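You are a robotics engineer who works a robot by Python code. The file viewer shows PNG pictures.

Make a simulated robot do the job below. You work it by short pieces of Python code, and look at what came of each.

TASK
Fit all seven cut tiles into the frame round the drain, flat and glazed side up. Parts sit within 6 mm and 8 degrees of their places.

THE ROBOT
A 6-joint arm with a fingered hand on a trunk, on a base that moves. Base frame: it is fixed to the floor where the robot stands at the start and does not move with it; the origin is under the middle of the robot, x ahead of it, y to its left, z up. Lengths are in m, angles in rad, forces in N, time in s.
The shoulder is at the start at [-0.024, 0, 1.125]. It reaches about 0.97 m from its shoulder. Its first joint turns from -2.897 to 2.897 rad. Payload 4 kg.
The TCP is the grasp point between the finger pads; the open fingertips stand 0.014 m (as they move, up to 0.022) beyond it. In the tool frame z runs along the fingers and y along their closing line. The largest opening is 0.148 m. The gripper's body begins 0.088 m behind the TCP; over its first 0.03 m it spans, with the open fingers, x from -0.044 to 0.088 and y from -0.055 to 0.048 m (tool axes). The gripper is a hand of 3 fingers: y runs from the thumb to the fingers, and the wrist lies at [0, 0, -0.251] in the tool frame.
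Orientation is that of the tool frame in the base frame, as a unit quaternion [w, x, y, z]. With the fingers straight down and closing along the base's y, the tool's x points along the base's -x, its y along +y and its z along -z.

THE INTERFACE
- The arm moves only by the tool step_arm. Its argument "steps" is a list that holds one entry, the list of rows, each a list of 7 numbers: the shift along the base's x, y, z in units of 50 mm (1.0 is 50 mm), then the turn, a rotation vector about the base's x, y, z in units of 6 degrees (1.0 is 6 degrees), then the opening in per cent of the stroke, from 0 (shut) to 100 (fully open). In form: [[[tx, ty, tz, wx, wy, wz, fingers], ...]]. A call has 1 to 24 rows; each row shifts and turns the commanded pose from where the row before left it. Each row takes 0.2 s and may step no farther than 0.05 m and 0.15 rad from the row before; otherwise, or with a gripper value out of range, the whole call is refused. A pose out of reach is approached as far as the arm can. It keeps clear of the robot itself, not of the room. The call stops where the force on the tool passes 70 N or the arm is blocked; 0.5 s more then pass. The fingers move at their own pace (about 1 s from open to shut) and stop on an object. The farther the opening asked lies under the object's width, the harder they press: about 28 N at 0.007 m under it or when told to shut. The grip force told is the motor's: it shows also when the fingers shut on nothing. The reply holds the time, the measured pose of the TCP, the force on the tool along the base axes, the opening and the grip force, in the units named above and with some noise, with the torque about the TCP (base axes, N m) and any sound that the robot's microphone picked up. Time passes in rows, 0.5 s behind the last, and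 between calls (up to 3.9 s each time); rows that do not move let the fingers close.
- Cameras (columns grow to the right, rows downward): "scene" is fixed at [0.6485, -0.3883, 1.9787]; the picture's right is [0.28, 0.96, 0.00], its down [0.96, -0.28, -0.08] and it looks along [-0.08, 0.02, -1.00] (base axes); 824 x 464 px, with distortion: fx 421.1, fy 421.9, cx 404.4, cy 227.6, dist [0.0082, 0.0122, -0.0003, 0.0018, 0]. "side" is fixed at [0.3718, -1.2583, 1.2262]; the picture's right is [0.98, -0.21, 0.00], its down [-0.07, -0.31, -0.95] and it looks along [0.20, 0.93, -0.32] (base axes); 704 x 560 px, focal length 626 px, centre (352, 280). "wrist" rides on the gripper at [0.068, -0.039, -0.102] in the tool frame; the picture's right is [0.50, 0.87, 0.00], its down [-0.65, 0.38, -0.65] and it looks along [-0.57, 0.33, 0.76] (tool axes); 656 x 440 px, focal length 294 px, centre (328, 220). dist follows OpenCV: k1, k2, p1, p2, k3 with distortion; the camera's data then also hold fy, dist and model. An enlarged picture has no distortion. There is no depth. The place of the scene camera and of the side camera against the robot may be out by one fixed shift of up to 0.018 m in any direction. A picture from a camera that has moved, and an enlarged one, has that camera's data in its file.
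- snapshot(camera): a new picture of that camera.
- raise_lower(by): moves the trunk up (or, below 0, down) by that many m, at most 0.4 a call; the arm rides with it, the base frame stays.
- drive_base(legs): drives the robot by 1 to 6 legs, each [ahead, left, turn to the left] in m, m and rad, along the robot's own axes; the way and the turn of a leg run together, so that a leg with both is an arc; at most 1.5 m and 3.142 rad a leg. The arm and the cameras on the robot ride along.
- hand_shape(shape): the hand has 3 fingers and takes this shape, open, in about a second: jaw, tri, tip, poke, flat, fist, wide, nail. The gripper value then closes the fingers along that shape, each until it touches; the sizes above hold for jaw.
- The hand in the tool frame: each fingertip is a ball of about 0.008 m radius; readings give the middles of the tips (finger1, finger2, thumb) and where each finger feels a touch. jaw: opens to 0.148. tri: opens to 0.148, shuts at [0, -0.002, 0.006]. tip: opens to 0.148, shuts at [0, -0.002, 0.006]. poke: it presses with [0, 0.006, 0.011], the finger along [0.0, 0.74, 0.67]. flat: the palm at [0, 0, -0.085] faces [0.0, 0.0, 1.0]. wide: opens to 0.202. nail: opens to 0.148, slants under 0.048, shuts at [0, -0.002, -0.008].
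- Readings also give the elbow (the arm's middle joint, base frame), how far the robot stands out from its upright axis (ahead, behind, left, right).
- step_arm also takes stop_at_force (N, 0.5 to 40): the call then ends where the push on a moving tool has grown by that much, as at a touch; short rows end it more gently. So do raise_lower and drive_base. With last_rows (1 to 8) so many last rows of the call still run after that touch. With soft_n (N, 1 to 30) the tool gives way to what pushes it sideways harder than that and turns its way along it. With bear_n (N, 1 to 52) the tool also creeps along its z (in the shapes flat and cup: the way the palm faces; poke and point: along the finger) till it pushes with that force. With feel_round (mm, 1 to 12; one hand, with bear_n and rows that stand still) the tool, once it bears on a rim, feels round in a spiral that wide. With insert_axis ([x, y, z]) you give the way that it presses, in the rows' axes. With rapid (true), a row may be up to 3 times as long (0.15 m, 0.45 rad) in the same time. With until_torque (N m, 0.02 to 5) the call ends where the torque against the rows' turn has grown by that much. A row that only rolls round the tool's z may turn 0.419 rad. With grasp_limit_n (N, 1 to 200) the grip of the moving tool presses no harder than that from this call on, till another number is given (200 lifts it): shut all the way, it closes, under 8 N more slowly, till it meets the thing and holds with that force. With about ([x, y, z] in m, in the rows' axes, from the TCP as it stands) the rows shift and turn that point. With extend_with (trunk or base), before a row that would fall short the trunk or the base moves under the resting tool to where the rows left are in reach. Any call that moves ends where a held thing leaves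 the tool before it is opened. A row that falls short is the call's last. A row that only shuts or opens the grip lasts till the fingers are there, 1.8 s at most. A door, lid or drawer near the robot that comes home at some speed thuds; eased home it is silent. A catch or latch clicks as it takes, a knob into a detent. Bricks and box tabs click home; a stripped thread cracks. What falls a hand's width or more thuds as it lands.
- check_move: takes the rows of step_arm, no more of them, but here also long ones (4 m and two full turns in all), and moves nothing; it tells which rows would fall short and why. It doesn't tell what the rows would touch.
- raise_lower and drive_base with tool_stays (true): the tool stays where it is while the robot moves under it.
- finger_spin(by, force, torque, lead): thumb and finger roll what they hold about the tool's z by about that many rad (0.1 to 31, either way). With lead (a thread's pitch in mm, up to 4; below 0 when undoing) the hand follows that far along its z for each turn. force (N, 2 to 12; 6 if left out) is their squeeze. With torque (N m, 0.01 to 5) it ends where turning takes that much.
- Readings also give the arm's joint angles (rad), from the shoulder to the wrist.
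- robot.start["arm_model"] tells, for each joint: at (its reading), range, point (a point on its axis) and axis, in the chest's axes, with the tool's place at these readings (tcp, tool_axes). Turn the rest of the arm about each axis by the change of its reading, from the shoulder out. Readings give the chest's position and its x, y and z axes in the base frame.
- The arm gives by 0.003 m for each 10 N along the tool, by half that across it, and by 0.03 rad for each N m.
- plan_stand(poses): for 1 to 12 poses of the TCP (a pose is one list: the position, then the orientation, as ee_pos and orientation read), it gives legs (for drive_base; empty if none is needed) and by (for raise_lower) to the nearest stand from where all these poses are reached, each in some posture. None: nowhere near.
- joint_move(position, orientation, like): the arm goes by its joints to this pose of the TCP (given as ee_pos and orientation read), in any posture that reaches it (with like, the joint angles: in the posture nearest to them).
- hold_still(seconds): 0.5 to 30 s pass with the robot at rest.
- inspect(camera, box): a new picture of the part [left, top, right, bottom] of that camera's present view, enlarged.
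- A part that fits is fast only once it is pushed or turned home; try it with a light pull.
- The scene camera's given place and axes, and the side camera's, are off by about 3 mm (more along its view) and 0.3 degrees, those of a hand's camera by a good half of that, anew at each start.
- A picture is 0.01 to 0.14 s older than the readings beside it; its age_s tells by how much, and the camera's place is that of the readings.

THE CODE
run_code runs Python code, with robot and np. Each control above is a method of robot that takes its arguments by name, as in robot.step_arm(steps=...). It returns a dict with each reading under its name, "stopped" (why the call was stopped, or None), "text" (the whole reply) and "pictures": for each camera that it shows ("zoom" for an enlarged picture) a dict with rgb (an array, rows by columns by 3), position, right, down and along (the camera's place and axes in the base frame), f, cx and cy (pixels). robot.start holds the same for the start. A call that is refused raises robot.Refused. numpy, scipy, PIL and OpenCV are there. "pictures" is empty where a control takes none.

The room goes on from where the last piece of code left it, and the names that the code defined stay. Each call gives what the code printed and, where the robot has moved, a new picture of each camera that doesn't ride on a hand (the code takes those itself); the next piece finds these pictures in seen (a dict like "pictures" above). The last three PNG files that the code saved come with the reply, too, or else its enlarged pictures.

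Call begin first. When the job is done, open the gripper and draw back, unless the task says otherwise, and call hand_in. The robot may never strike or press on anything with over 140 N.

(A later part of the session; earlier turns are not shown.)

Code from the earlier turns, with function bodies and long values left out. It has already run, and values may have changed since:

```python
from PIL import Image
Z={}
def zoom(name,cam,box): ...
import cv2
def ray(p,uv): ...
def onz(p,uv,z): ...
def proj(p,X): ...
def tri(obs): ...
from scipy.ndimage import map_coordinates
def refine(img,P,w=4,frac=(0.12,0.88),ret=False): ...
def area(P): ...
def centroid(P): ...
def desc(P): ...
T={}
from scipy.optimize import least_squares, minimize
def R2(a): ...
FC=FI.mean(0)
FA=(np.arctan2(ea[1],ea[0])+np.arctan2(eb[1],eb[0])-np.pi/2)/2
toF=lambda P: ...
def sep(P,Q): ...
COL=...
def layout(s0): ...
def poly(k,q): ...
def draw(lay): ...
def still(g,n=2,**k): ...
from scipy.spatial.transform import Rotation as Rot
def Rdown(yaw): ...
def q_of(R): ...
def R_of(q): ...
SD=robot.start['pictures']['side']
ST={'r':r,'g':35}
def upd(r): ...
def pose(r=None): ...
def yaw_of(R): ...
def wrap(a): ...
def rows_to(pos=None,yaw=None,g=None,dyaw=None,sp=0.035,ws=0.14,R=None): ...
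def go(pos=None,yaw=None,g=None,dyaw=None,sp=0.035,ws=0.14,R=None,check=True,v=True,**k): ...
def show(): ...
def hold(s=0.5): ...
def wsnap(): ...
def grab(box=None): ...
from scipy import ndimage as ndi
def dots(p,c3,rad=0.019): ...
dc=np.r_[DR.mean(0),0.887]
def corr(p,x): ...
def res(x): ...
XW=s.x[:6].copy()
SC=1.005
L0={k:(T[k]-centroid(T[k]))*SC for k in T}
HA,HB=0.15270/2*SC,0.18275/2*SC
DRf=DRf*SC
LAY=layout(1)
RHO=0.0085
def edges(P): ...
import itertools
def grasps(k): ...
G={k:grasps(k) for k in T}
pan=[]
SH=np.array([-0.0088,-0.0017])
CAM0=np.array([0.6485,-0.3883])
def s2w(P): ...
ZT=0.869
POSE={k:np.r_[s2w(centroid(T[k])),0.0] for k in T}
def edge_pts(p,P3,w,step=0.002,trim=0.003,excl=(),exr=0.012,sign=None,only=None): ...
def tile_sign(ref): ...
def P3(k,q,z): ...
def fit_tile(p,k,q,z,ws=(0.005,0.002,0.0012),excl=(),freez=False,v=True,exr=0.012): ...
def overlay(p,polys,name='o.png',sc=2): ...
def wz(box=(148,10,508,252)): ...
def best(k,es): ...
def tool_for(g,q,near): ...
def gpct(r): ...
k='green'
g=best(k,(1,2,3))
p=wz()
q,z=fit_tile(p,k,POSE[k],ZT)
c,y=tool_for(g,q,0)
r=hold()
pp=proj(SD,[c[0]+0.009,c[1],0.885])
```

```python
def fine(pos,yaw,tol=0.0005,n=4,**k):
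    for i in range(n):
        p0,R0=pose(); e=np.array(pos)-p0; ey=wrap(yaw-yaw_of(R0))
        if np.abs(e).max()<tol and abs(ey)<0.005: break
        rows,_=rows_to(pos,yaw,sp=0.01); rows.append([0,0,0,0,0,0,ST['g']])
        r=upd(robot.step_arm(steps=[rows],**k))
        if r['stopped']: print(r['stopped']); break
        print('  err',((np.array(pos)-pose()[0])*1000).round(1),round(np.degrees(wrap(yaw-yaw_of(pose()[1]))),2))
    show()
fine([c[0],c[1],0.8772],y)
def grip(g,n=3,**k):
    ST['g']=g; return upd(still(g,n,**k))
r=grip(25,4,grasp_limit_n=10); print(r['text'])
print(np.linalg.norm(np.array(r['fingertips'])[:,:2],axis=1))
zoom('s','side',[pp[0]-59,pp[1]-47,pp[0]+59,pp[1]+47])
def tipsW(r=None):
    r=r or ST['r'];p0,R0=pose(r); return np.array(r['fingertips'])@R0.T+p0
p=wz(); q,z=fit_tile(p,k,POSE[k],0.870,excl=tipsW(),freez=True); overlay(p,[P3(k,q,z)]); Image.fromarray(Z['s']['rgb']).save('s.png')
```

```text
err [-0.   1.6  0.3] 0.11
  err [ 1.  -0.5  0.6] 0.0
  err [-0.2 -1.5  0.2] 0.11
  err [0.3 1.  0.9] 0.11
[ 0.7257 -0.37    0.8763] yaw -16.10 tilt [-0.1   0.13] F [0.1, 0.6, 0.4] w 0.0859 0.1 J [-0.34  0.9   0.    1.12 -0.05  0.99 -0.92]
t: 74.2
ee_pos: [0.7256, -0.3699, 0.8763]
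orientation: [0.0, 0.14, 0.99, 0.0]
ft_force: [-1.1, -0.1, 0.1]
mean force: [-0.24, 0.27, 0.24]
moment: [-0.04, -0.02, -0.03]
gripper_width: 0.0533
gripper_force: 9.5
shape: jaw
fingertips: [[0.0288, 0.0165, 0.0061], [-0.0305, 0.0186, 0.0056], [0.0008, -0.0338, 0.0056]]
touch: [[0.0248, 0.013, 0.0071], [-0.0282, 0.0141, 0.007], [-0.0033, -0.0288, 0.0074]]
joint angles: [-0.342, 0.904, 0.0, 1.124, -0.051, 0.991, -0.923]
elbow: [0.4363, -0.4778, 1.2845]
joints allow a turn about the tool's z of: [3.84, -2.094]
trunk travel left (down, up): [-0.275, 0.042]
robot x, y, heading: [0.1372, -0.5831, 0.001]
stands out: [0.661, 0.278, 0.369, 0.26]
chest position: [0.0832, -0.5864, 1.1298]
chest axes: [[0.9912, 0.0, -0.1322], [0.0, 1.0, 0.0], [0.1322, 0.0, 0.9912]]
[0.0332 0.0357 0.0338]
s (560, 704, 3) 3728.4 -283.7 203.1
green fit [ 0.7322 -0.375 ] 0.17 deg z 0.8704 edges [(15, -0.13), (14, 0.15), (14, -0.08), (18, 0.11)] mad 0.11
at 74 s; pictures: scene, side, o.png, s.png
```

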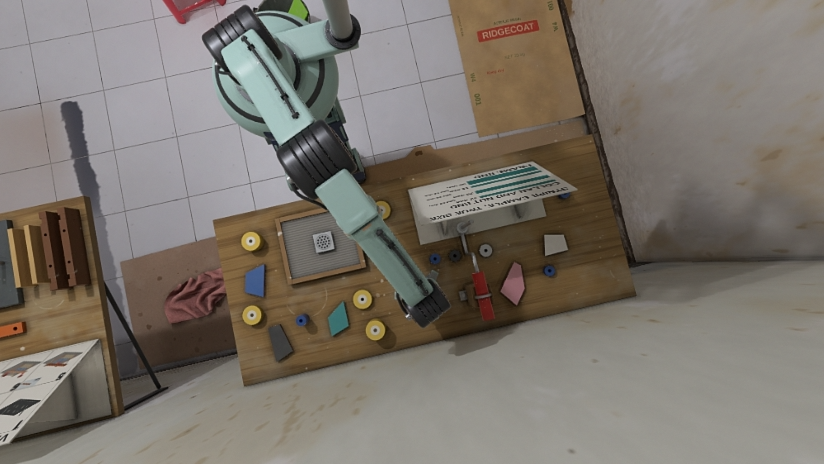

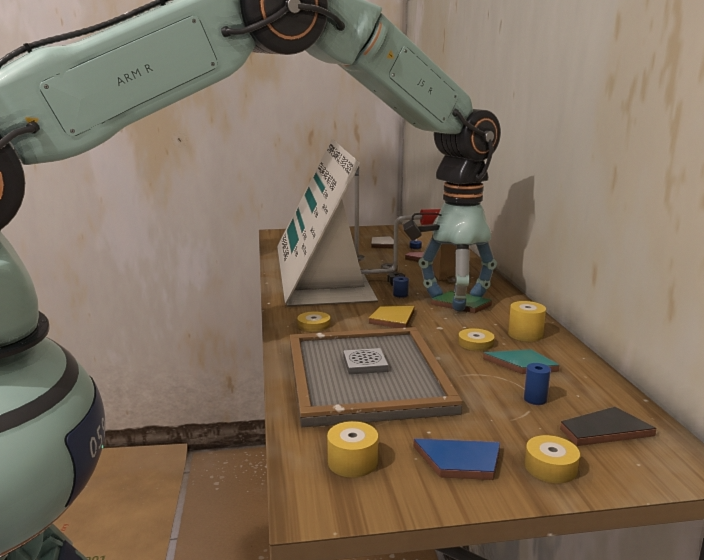

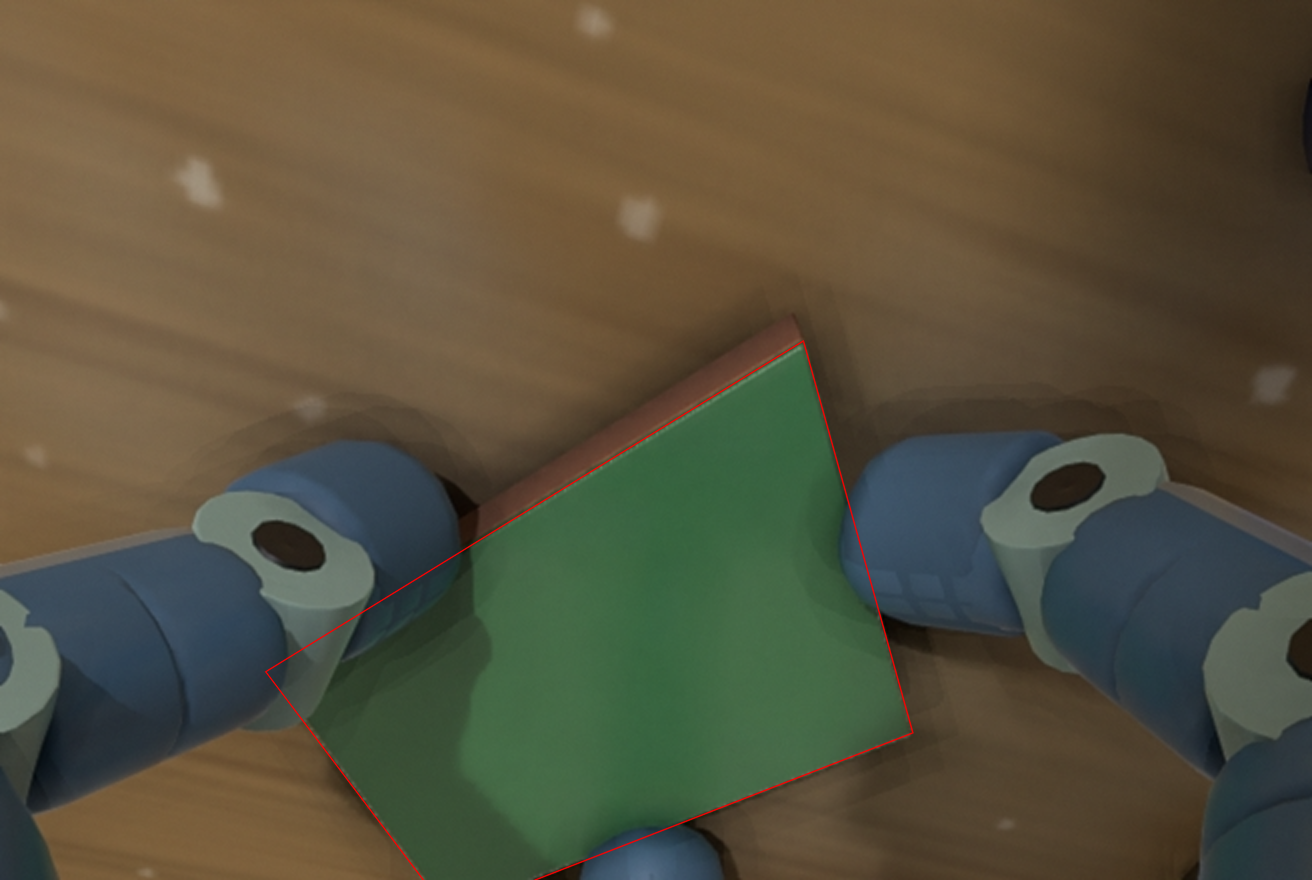

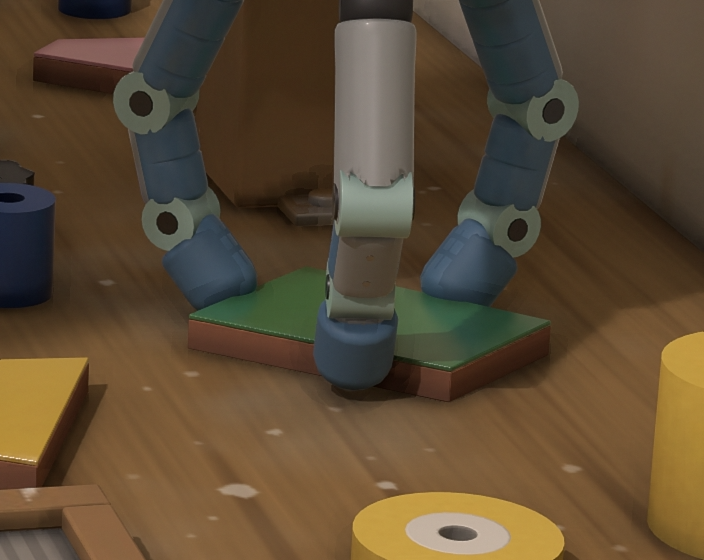

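```python
p0,R0=pose(); r=go([p0[0],p0[1],0.905],sp=0.006); r=hold(1); print(r['text'])
BOX=(158,50,498,278)
def fit6(p,k,q,z,excl,ws=(0.003,0.0012),v=True,exr=0.012):
    q,z=fit_tile(p,k,q,z,excl=excl,freez=True,v=False,exr=exr)
    uv=proj(p,np.r_[q[:2],z]).astype(int); ref=np.median(p['rgb'][uv[1]-6:uv[1]+7,uv[0]-6:uv[0]+7].reshape(-1,3),0)
    pts=edge_pts(p,P3(k,q,z),0.0015,excl=excl,sign=tile_sign(ref),exr=exr,step=0.001)
    I=np.array([a for a,b in pts]); O,D=zip(*[ray(p,b) for a,b in pts]);O=np.array(O);D=np.array(D)
    t,N,L=edges(L0[k])
    def rs(x):
        Rm=Rot.from_rotvec([x[4],x[5],0]).as_matrix()@Rot.from_euler('z',x[2]).as_matrix();o=(O-[x[0],x[1],x[3]])@Rm;d=D@Rm
        X=(o-d*(o[:,2]/d[:,2])[:,None])[:,:2]; return ((X-L0[k][I])*N[I]).sum(1)*1000
    s=least_squares(rs,np.r_[q,z,0,0],loss='cauchy',f_scale=0.25,x_scale=[.001,.001,.02,.001,.02,.02])
    if v: print(k,'flat fit',q[:2],'%.2f z %.4f'%(np.degrees(q[2]),z),'| 6dof',s.x[[0,1,3]],'yaw,tilt',np.degrees(s.x[[2,4,5]]).round(2),'mad %.2f'%np.median(np.abs(s.fun)),np.bincount(I))
    return q,z,s.x
p=wz(BOX); q,z,x=fit6(p,k,q,0.870+pose()[0][2]-0.8763,tipsW()); overlay(p,[P3(k,q,z)]); print('below tcp',pose()[0][2]-z)
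def sidez(X,name='s.png',w=59):
    pp=proj(SD,np.array(X)+[0.009,0.002,0.006]); z=robot.inspect(camera='side',box=[pp[0]-w,pp[1]-w*0.795,pp[0]+w,pp[1]+w*0.795])['pictures']['zoom']; Image.fromarray(z['rgb']).save(name); return z
sidez(pose()[0])
```

```text
STOPPED stopped in row 5: the held thing left the tool; the commanded pose is now the measured one
[ 0.7243 -0.3688  0.9031] yaw -16.10 tilt [-0.1   0.13] F [-0.1, 0.9, 1.1] w 0.0316 10.1 J [-0.34  0.87  0.    1.12 -0.05  1.03 -0.92]
t: 76.8
ee_pos: [0.7242, -0.3688, 0.9031]
orientation: [-0.001, 0.14, 0.99, 0.001]
ft_force: [-0.2, -1.1, -0.2]
mean force: [-0.13, -0.02, 0.03]
moment: [-0.02, 0.03, 0.01]
gripper_width: 0.0368
gripper_force: 0.1
shape: jaw
fingertips: [[0.0236, 0.0127, 0.0057], [-0.0226, 0.0124, 0.0053], [0.0003, -0.0266, 0.0062]]
joint angles: [-0.342, 0.866, 0.0, 1.119, -0.049, 1.035, -0.925]
elbow: [0.431, -0.4786, 1.2987]
trunk travel left (down, up): [-0.275, 0.042]
robot x, y, heading: [0.1372, -0.5831, 0.001]
stands out: [0.655, 0.278, 0.369, 0.26]
chest position: [0.0832, -0.5864, 1.1298]
chest axes: [[0.9912, 0.0, -0.1322], [0.0, 1.0, 0.0], [0.1322, 0.0, 0.9912]]
Traceback (most recent call last):
  File "code19", line 15, in <module>
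    p=wz(BOX); q,z,x=fit6(p,k,q,0.870+pose()[0][2]-0.8763,tipsW()); overlay(p,[P3(k,q,z)]); print('below tcp',pose()[0][2]-z)
                     ~~~~^^^^^^^^^^^^^^^^^^^^^^^^^^^^^^^^^^^^^^^^^
  File "code19", line 4, in fit6
    q,z=fit_tile(p,k,q,z,excl=excl,freez=True,v=False,exr=exr)
        ~~~~~~~~^^^^^^^^^^^^^^^^^^^^^^^^^^^^^^^^^^^^^^^^^^^^^^
  File "code16", line 43, in fit_tile
    I=np.array([a for a,b in pts]); O,D=zip(*[ray(p,b) for a,b in pts]);O=np.array(O);D=np.array(D)
                                    ^^^
ValueError: not enough values to unpack (expected 2, got 0)
at 77 s; pictures: scene, side, 139_zoom.png
```

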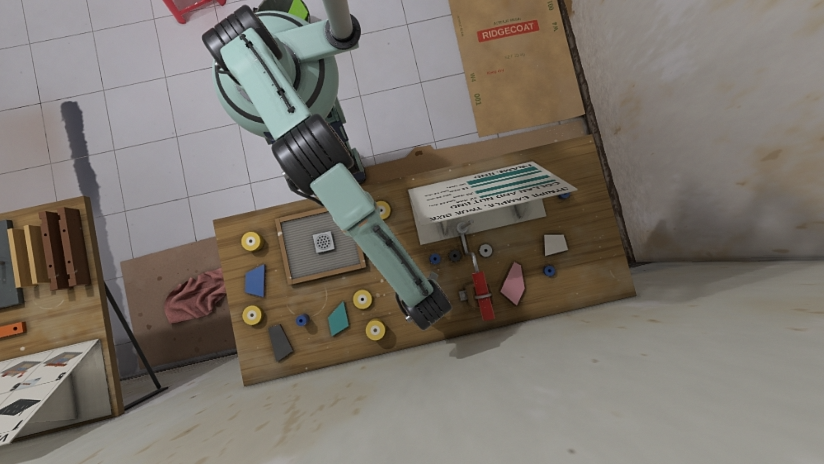

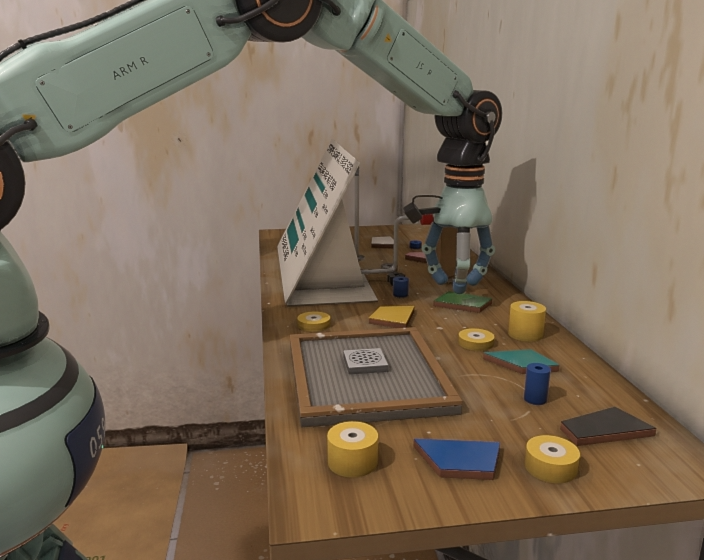

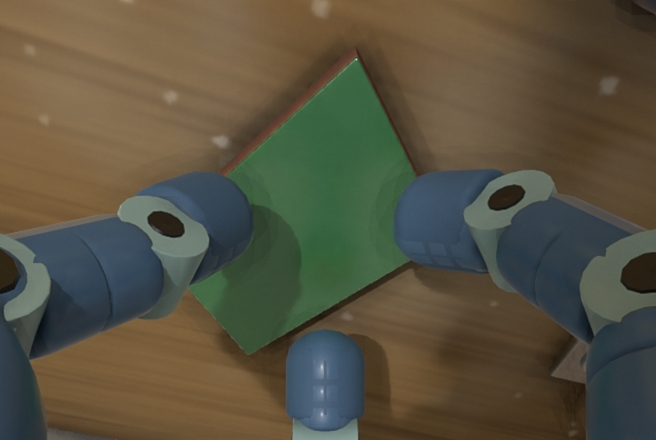

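```python
go([0.70,-0.40,1.0],v=False); go([0.46,-0.88,1.10],yaw=np.radians(-13+90-120),g=40)
def prof_pic(i=None):
    r=hold(); tw=tipsW(); X=tw[np.argmax(np.abs((tw-pose()[0])@SD['right']))]
    pp=proj(SD,pose()[0]+[0.009,0.002,0.016]); w=100
    z=robot.inspect(camera='side',box=[pp[0]-w,pp[1]-w*0.795,pp[0]+w,pp[1]+w*0.795])['pictures']['zoom']; return z
ims=[]
for sh,gg in [('jaw',40),('tri',40),('tip',40),('wide',30),('nail',44),('nail',40),('nail',36),('nail',30)]:
    if ST['r']['shape']!=sh: upd(robot.hand_shape(shape=sh))
    r=grip(gg,4); z=prof_pic(); print(sh,gg,r['gripper_width'],np.array(r['fingertips']).ravel())
    im=z['rgb'][60:480].copy(); cv2.putText(im,f'{sh} {gg}',(280,30),0,1,(255,255,0),2); ims.append(im)
Image.fromarray(np.vstack([np.hstack(ims[0:2]),np.hstack(ims[2:4])])).save('a.png')
Image.fromarray(np.vstack([np.hstack(ims[4:6]),np.hstack(ims[6:8])])).save('b.png')
```

```text
[ 0.4587 -0.8788  1.1004] yaw -42.92 tilt [ 0.02 -0.26] F [-0.9, 0.5, -0.1] w 0.0589 0.0 J [ 0.75  0.15  0.    1.81  0.1   1.08 -1.61]
jaw 40 0.0589 [ 0.0333  0.0185  0.0056 -0.0331  0.0191  0.0055 -0.0003 -0.038   0.0063]
tri 40 0.058 [ 0.033   0.0188  0.0063 -0.0319  0.0191  0.0058  0.0002 -0.0374  0.0058]
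tip 40 0.0583 [ 0.0337  0.0191  0.0061 -0.0319  0.0191  0.0061 -0.001  -0.0377  0.0058]
wide 30 0.0608 [ 0.0337  0.0187  0.0049 -0.0328  0.0186  0.0058 -0.0006 -0.0375  0.0059]
nail 44 0.0642 [ 0.0353  0.0198  0.0014 -0.0352  0.0197  0.0018 -0.0004 -0.0419  0.0019]
nail 40 0.0586 [ 0.0324  0.0193 -0.0012 -0.0318  0.0179 -0.0012  0.0004 -0.0367 -0.0015]
nail 36 0.0519 [ 0.0295  0.0167 -0.0051 -0.0297  0.017  -0.0054 -0.0002 -0.0337 -0.0048]
nail 30 0.0458 [ 0.0261  0.015  -0.0083 -0.0258  0.0149 -0.0085  0.0003 -0.0303 -0.0082]
at 106 s; pictures: scene, side, a.png, b.png
```

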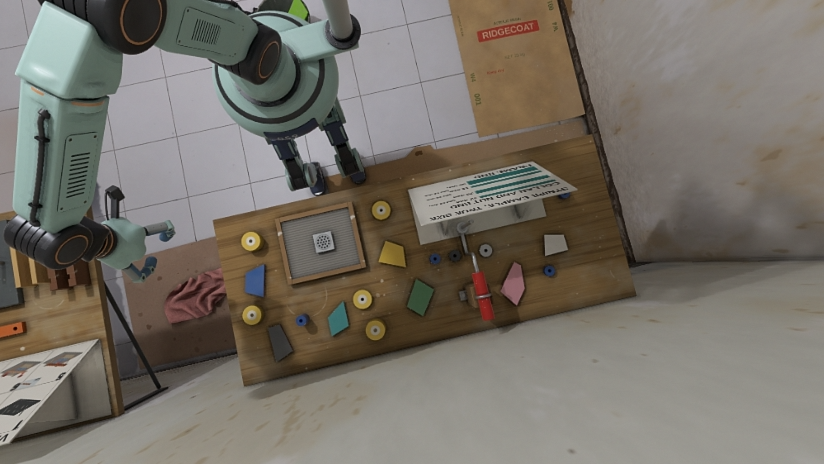

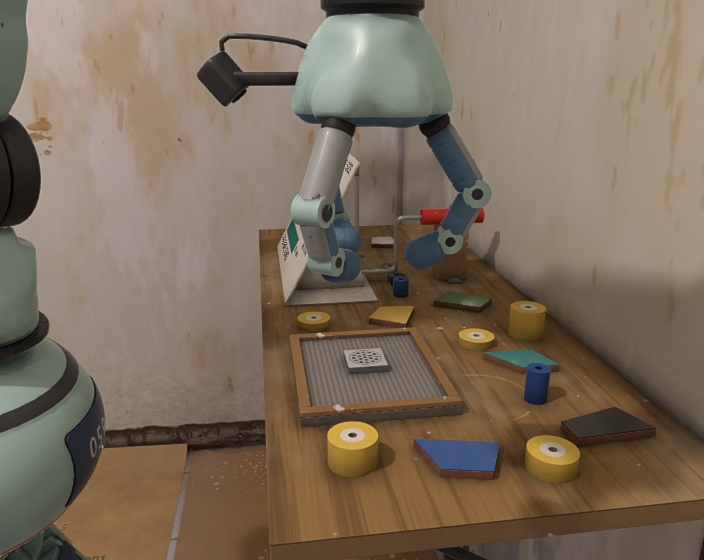

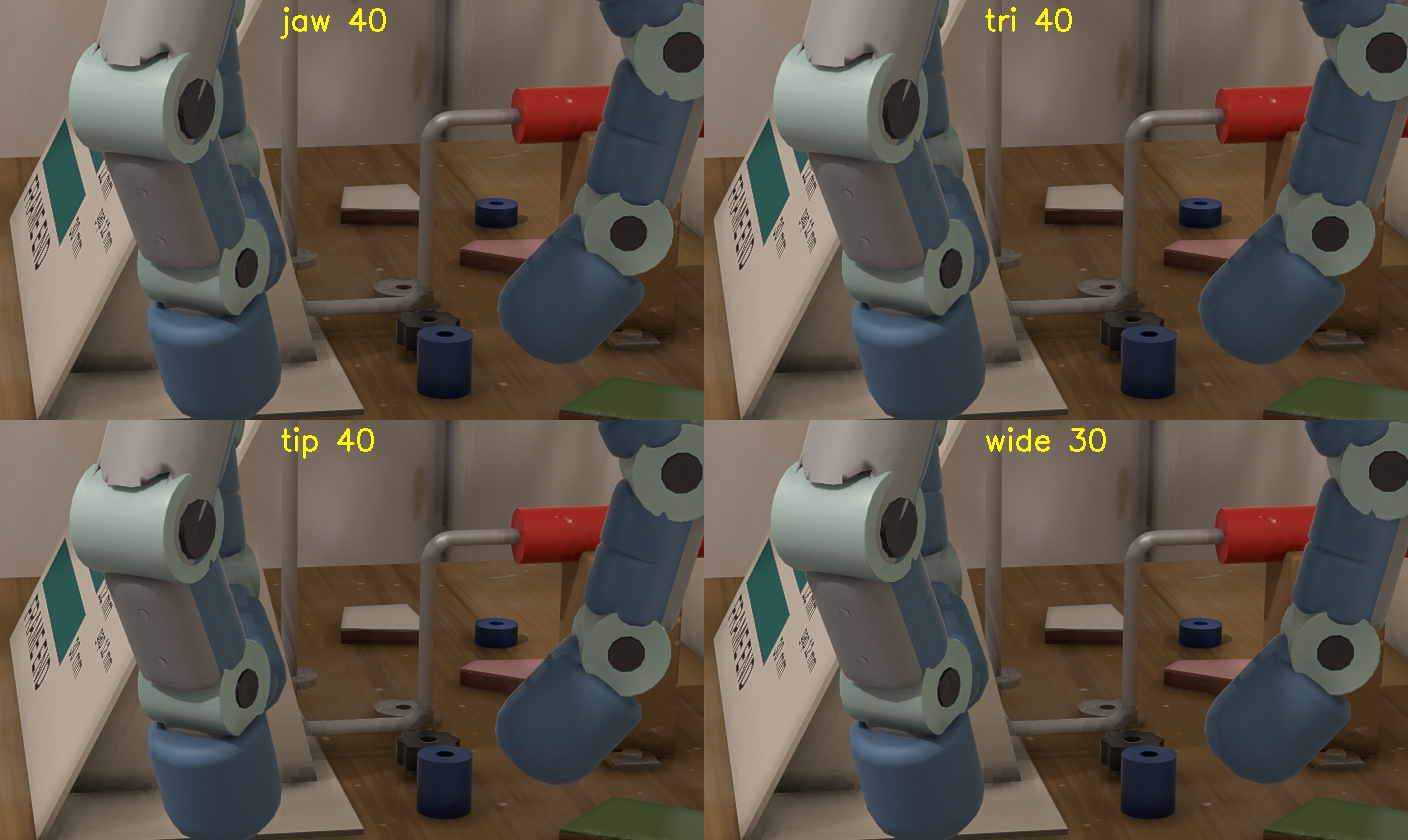

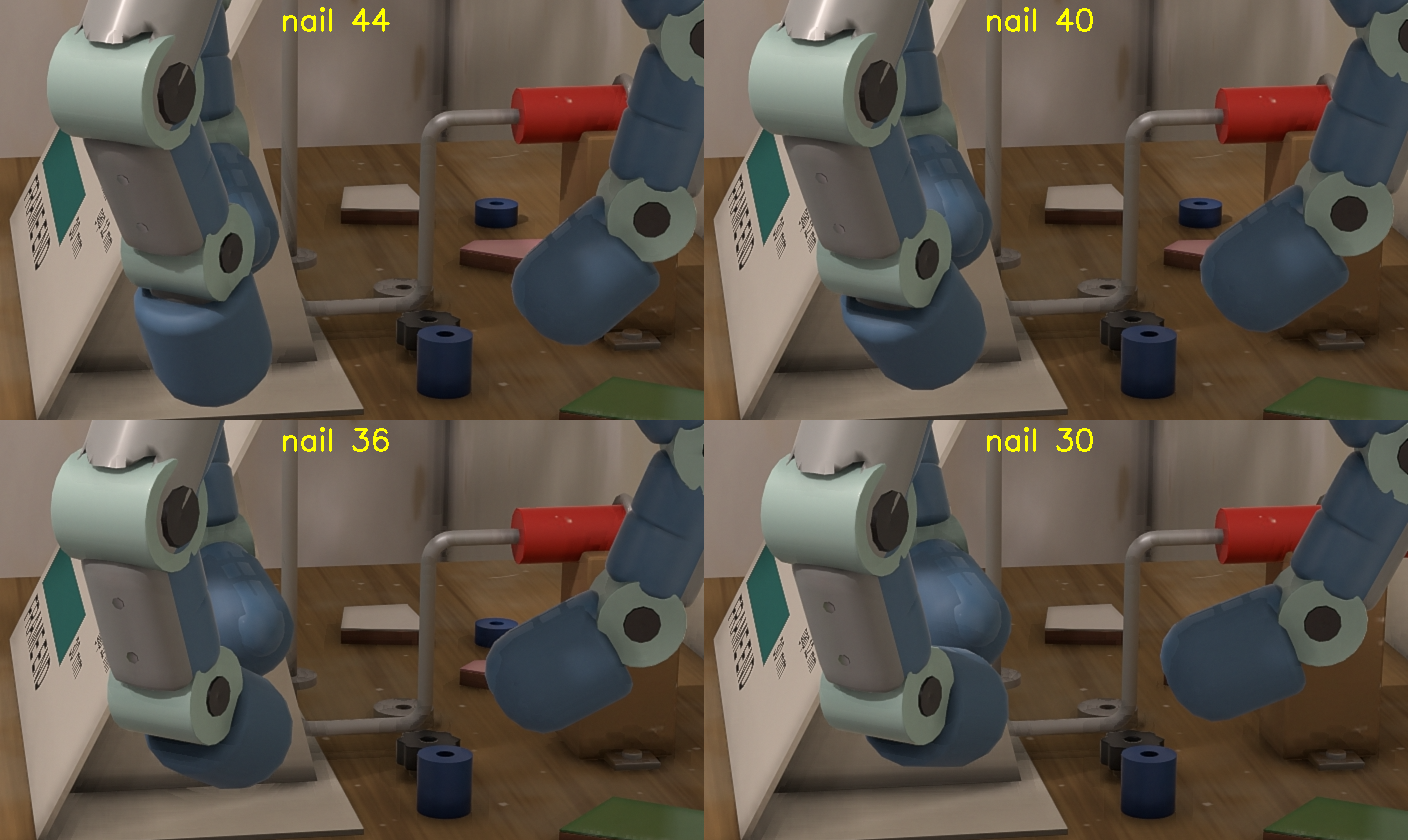

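```python
upd(robot.hand_shape(shape='jaw')); ST['g']=56
go([0.6,-0.6,1.02],yaw=np.radians(-25),v=False); go([0.728,-0.372,0.98],v=False); go([0.728,-0.372,0.92]); hold()
def coarse(p,k,q,z,rng=0.012,ra=30):
    """pose by matching the colour mask in a rectified view"""
    n=160;px=0.001; gx,gy=np.meshgrid((np.arange(n)-n/2)*px+q[0],(np.arange(n)-n/2)*px+q[1],indexing='ij')
    uv=proj(p,np.stack([gx.ravel(),gy.ravel(),np.full(n*n,z)],1)).reshape(n,n,2).astype(np.float32)
    im=cv2.remap(p['rgb'],uv[...,0],uv[...,1],cv2.INTER_LINEAR).astype(np.float32)
    ref=np.median(im[n//2-5:n//2+5,n//2-5:n//2+5].reshape(-1,3),0)
    ch=im/(im.sum(2,keepdims=True)+1); m=((np.abs(ch-ref/ref.sum()).sum(2)<0.09)&(im.sum(2)>0.45*ref.sum())).astype(np.float32)*2-1
    bst=None
    for a in np.radians(np.arange(-ra,ra+1,1.5)):
        t=np.zeros((n-2*int(rng/px),)*2,np.float32);P=L0[k]@R2(q[2]+a).T/px+t.shape[0]/2
        cv2.fillPoly(t,[np.round(P[:,::-1]*16).astype(np.int32)],1,cv2.LINE_8,4)
        sc=cv2.matchTemplate(m,t,cv2.TM_CCORR);i,j=np.unravel_index(sc.argmax(),sc.shape)
        if bst is None or sc.max()>bst[0]: bst=(sc.max(),q[0]+i*px-rng,q[1]+j*px-rng,q[2]+a)
    return np.array(bst[1:])
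ZT=0.870
p=wz(); q=coarse(p,k,POSE[k],ZT); q,z=fit_tile(p,k,q,ZT,freez=True); overlay(p,[P3(k,q,z)]); POSE[k]=q
RHO=0.006; G={kk:grasps(kk) for kk in T}
g=best(k,(1,2,3)); c,y=tool_for(g,q,0); print(g['r'],g['al'],c,np.degrees(y))
go([c[0],c[1],0.885],yaw=y,sp=0.015,g=48); fine([c[0],c[1],0.881],y,n=2,tol=0.0008)
for i in range(8):
    r=upd(robot.step_arm(steps=[[[0,0,-0.02,0,0,0,48]]+[[0,0,0,0,0,0,48]]*2])); print(r['ee_pos'],r.get('mean force'),np.array(r['fingertips'])[:,2],r.get('touch'))
    if r['mean force'][2]>5: break
```

```text
[ 0.7278 -0.3701  0.9199] yaw -25.18 tilt [ 0.11 -0.02] F [0.5, 1.4, -0.5] w 0.0823 0.1 J [-0.34  0.85  0.    1.1  -0.05  1.06 -0.77]
green fit [ 0.7341 -0.3755] 8.92 deg z 0.8688 edges [(22, -0.1), (35, 0.08), (25, -0.02), (35, 0.03)] mad 0.08
0.03577023002153266 [27.7701  9.7515 27.8151] [ 0.7288 -0.3713] -7.084088783795831
[ 0.728  -0.3727  0.8869] yaw -6.77 tilt [-0.11  0.12] F [-0.1, 0.4, 0.3] w 0.0708 0.1 J [-0.34  0.9   0.    1.11 -0.05  1.01 -1.09]
  err [-0.4 -0.3 -0.2] 0.25
[ 0.7292 -0.371   0.8812] yaw -7.34 tilt [0.01 0.11] F [0.0, 0.1, -0.2] w 0.0708 0.0 J [-0.34  0.91  0.    1.11 -0.05  1.   -1.08]
[0.7295, -0.3716, 0.8795] [0.2, 0.14, 0.06] [0.0063 0.0059 0.0063] None
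[0.7306, -0.3703, 0.8782] [-0.21, -0.05, 0.11] [0.0063 0.0059 0.0063] None
[0.729, -0.3713, 0.878] [-0.59, -0.07, 0.16] [0.0063 0.0059 0.0063] None
[0.7303, -0.3712, 0.8765] [-0.02, -0.05, -0.19] [0.0063 0.0059 0.0063] None
[0.7306, -0.372, 0.875] [0.04, 0.26, 0.17] [0.0063 0.0059 0.0063] None
[0.7306, -0.3719, 0.8746] [-0.04, 0.21, 1.61] [0.0063 0.0059 0.0063] [[0.0389, 0.0194, 0.0148], [-0.0389, 0.0211, 0.0154], None]
[0.7307, -0.3718, 0.8745] [0.14, 0.45, 2.89] [0.0053 0.0059 0.0063] [[0.039, 0.0216, 0.0153], [-0.0393, 0.0215, 0.0145], None]
[0.732, -0.3702, 0.8742] [0.89, 0.08, 4.41] [0.006  0.0059 0.0054] [[0.038, 0.0212, 0.015], [-0.0382, 0.0221, 0.0152], None]
at 121 s; pictures: scene, side, o.png
```

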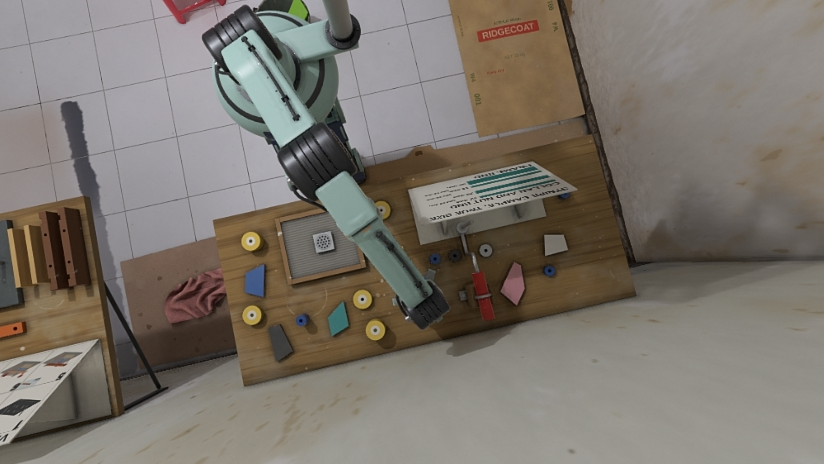

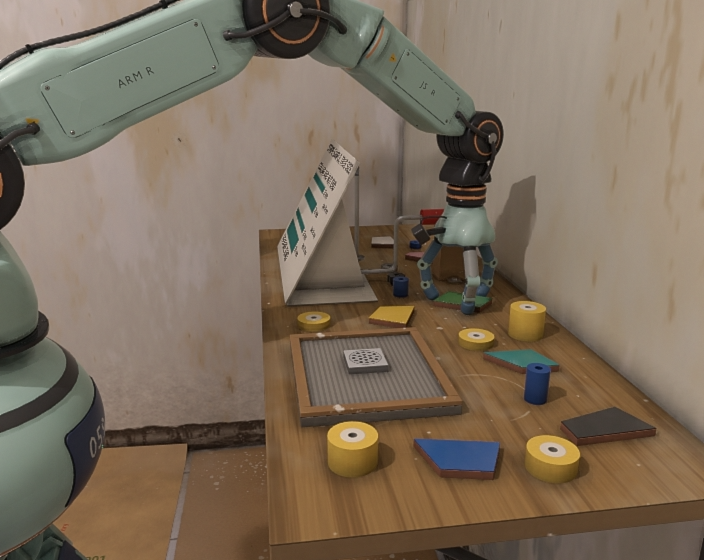

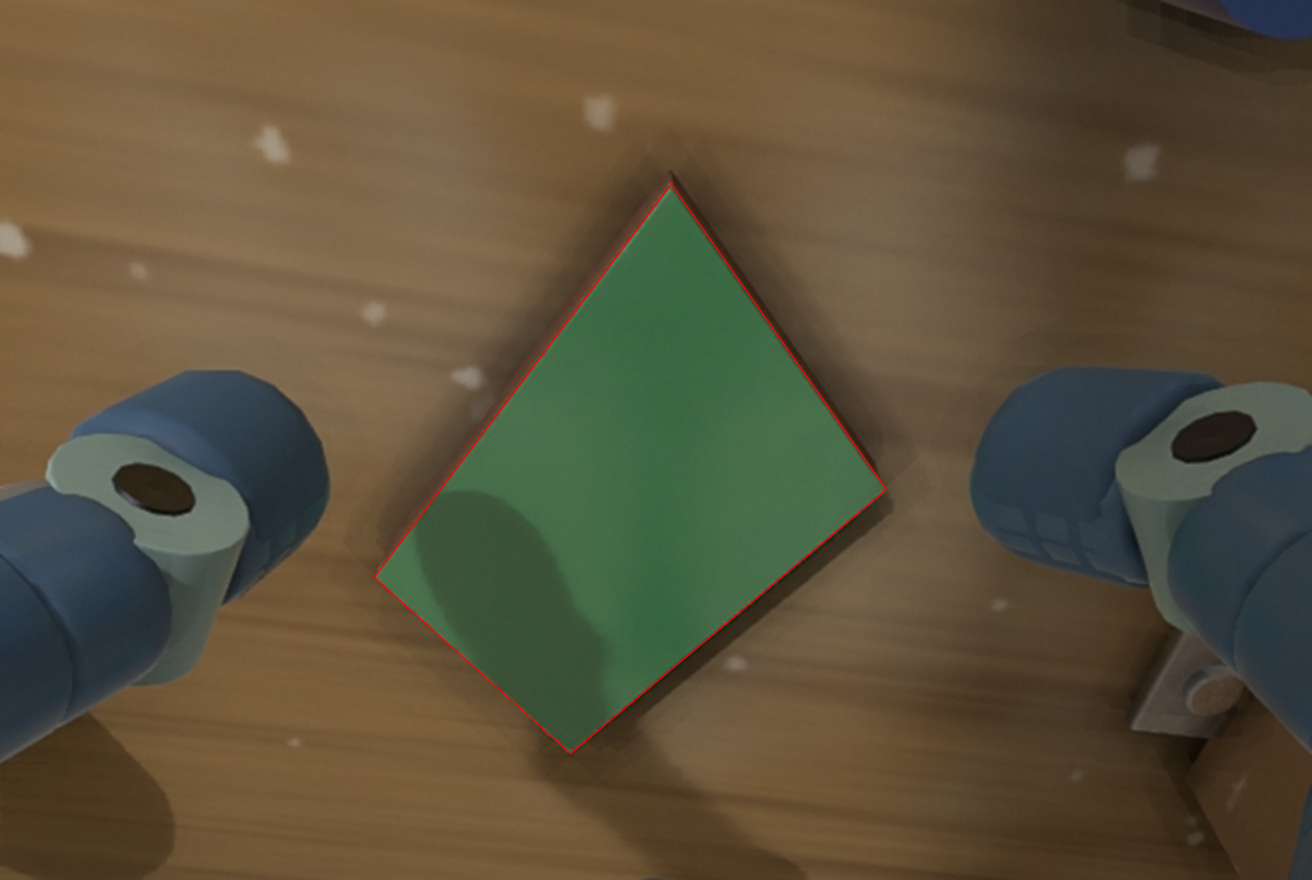

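```python
show()
def info(r=None):
    r=r or ST['r']; p0,R0=pose(r); tc=r.get('touch') or []
    print(p0,'tilt',np.degrees(R0[:2,2]).round(1),'F',r.get('mean force',r['ft_force']),'w',r['gripper_width'],r['gripper_force'],'r',(np.linalg.norm(np.array(r['fingertips'])[:,:2],axis=1)*1000).round(1),'tz',(np.array(r['fingertips'])[:,2]*1000).round(1),'touch z',[None if t is None else round(t[2]*1000,1) for t in tc],r['stopped'] or '')
r=grip(30,4,grasp_limit_n=6); info()
sidez(pose()[0],'s0.png')
for i in range(6):
    r=upd(robot.step_arm(steps=[[[0,0,0.03,0,0,0,30]]+[[0,0,0,0,0,0,30]]*2])); info()
    if r['stopped']: break
sidez(pose()[0],'s1.png')
```

```text
[ 0.732  -0.3702  0.8742] yaw -7.34 tilt [0.13 0.22] F [0.6, -0.5, 4.6] w 0.0718 0.1 J [-0.34  0.92  0.    1.1  -0.05  0.99 -1.08]
[ 0.7296 -0.3712  0.8743] tilt [0.  0.2] F [-0.03, 0.45, 4.48] w 0.0582 5.7 r [35.2 35.5 35.4] tz [5.4 4.7 4.9] touch z [7.9, 8.1, 5.8] 
Traceback (most recent call last):
  File "code22", line 6, in <module>
    sidez(pose()[0],'s0.png')
    ^^^^^
NameError: name 'sidez' is not defined
at 122 s; pictures: scene, side
```

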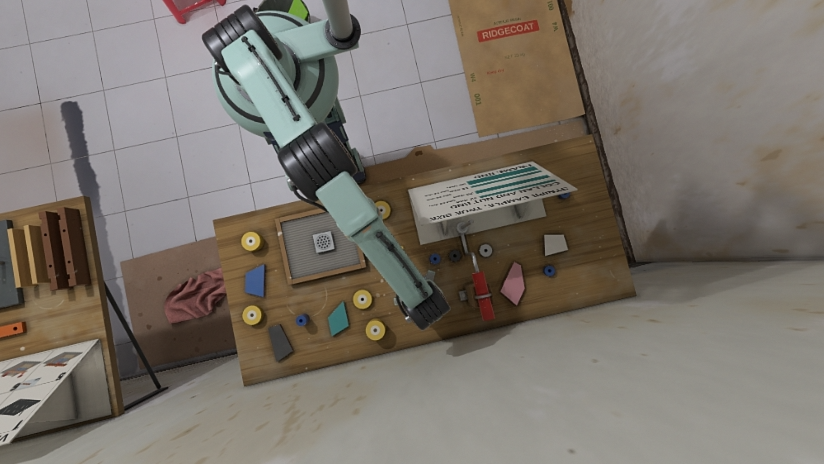

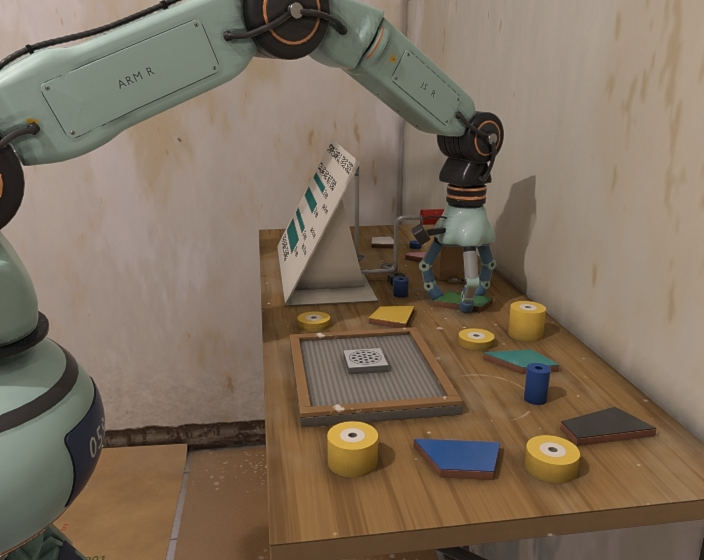

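```python
def sidez(X,name='s.png',w=59):
    pp=proj(SD,np.array(X)+[0.009,0.002,0.0]); z=robot.inspect(camera='side',box=[pp[0]-w,pp[1]-w*0.795,pp[0]+w,pp[1]+w*0.795])['pictures']['zoom']; Image.fromarray(z['rgb']).save(name); return z
sidez(pose()[0],'s0.png')
for i in range(6):
    r=upd(robot.step_arm(steps=[[[0,0,0.04,0,0,0,30]]+[[0,0,0,0,0,0,30]]*2])); info()
    if r['stopped']: break
sidez(pose()[0],'s1.png')
```

```text
[ 0.7296 -0.3712  0.8744] tilt [0.  0.1] F [0.38, -0.06, 0.62] w 0.0578 6.6 r [35.2 35.5 35.4] tz [5.4 4.7 4.9] touch z [6.4, 6.0, 5.4] 
[ 0.7307 -0.3708  0.8763] tilt [0.  0.1] F [0.32, -0.16, -0.63] w 0.0568 6.0 r [35.2 34.6 35.4] tz [5.4 5.9 4.9] touch z [5.1, 5.6, 5.1] 
[ 0.7306 -0.3706  0.8787] tilt [0.  0.1] F [-0.32, -0.48, -0.96] w 0.0568 5.7 r [35.6 34.6 35.4] tz [6.  5.9 4.9] touch z [5.8, 5.9, 4.5] 
[ 0.7308 -0.3717  0.8811] tilt [-0.1  0.1] F [0.02, 0.17, -0.79] w 0.0566 6.1 r [35.6 34.6 35.4] tz [6.  5.9 4.9] touch z [6.1, 6.5, 5.2] 
[ 0.7305 -0.371   0.8828] tilt [-0.1  0.1] F [0.2, 0.25, -0.87] w 0.0567 5.8 r [35.6 34.6 35.4] tz [6.  5.9 4.9] touch z [5.6, 5.6, 4.8] 
[ 0.7301 -0.3724  0.8847] tilt [-0.1  0.1] F [0.39, 0.52, -0.52] w 0.0571 6.0 r [35.6 35.4 35.4] tz [6.  5.2 4.9] touch z [6.4, 4.9, 4.4]
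at 127 s; pictures: scene, side, s0.png, s1.png
```

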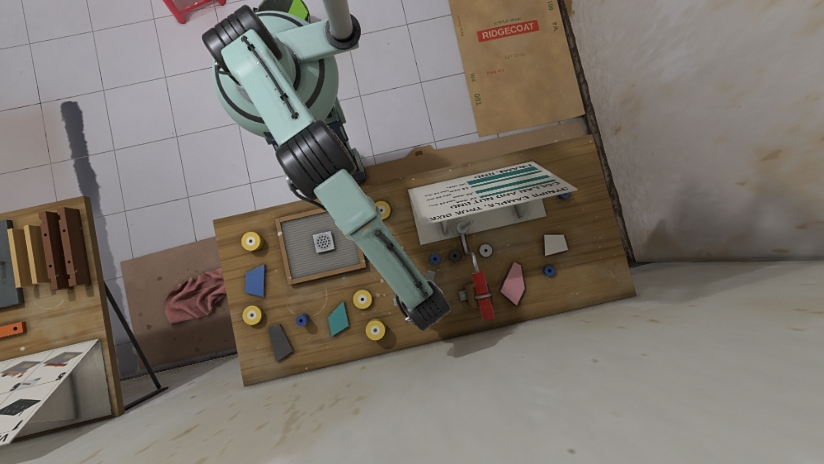

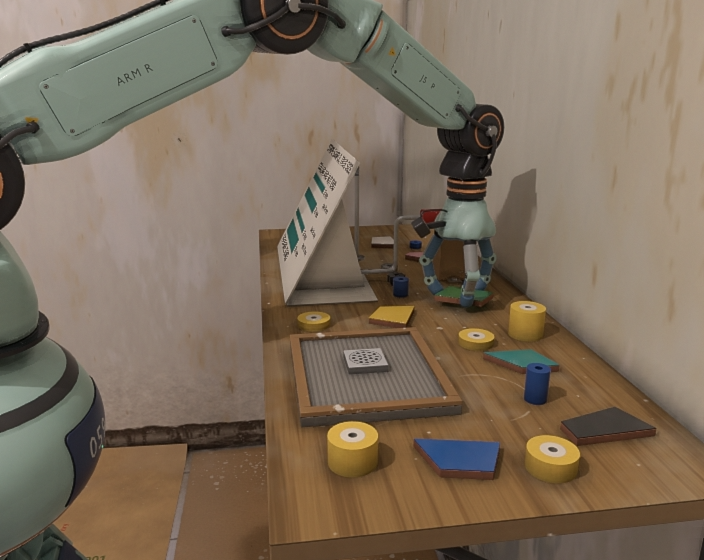

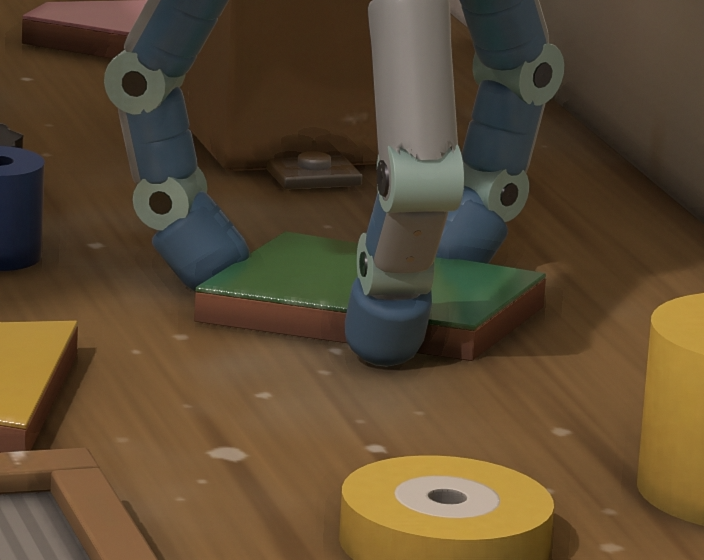

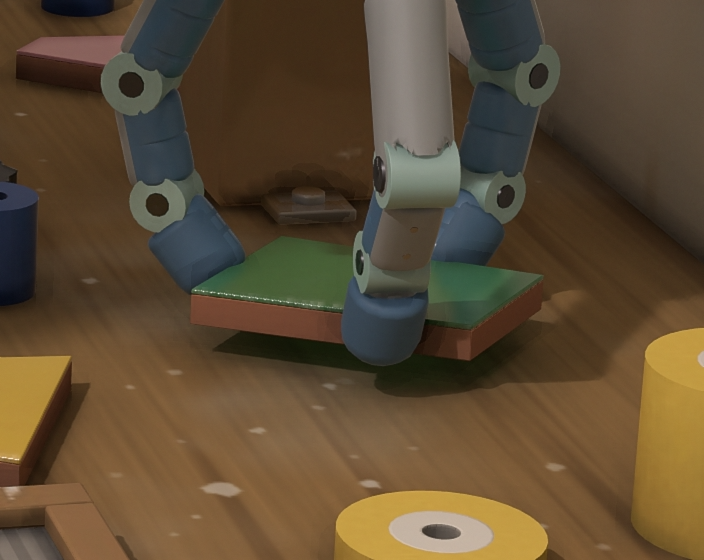

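```python
def inhand(k,q0=None,v=True,name='o.png'):
    p0,R0=pose(); y0=yaw_of(R0)
    rel=ST.get('rel') if q0 is None else None
    q=q0 if rel is None else np.r_[p0[:2]+R2(y0)@rel[:2],y0+rel[2]]
    p=wz(BOX); q,z,x=fit6(p,k,q,p0[2]-0.0055,tipsW(),v=v)
    ST['rel']=np.r_[R2(-y0)@(q[:2]-p0[:2]),q[2]-y0]; ST['dz']=p0[2]-z
    print('  in hand',(ST['rel'][:2]*1000).round(2),'%.2f'%np.degrees(wrap(ST['rel'][2])),'top below tcp %.2f'%(ST['dz']*1000))
    if name: overlay(p,[P3(k,q,z)],name)
    return q,z,p
q,z,p=inhand(k,POSE[k]); hold(8); info(); q,z,p=inhand(k)
```

```text
green flat fit [ 0.7353 -0.3782] 9.31 z 0.8795 | 6dof [ 0.7353 -0.3782  0.8795] yaw,tilt [9.31 0.03 0.02] mad 0.02 [40 49 30 37]
  in hand [ 5.88 -5.05] 16.65 top below tcp 5.24
[ 0.7301 -0.3724  0.8846] tilt [-0.1  0.1] F [-0.03, -0.04, -0.82] w 0.0562 6.4 r [36.3 34.5 35.6] tz [5.7 5.9 6. ] touch z [5.8, 5.6, 5.7] 
green flat fit [ 0.735  -0.3785] 9.49 z 0.8792 | 6dof [ 0.7351 -0.3785  0.879 ] yaw,tilt [ 9.4   0.54 -0.26] mad 0.03 [40 48 30 37]
  in hand [ 5.67 -5.4 ] 16.83 top below tcp 5.39
at 135 s; pictures: scene, side, o.png
```

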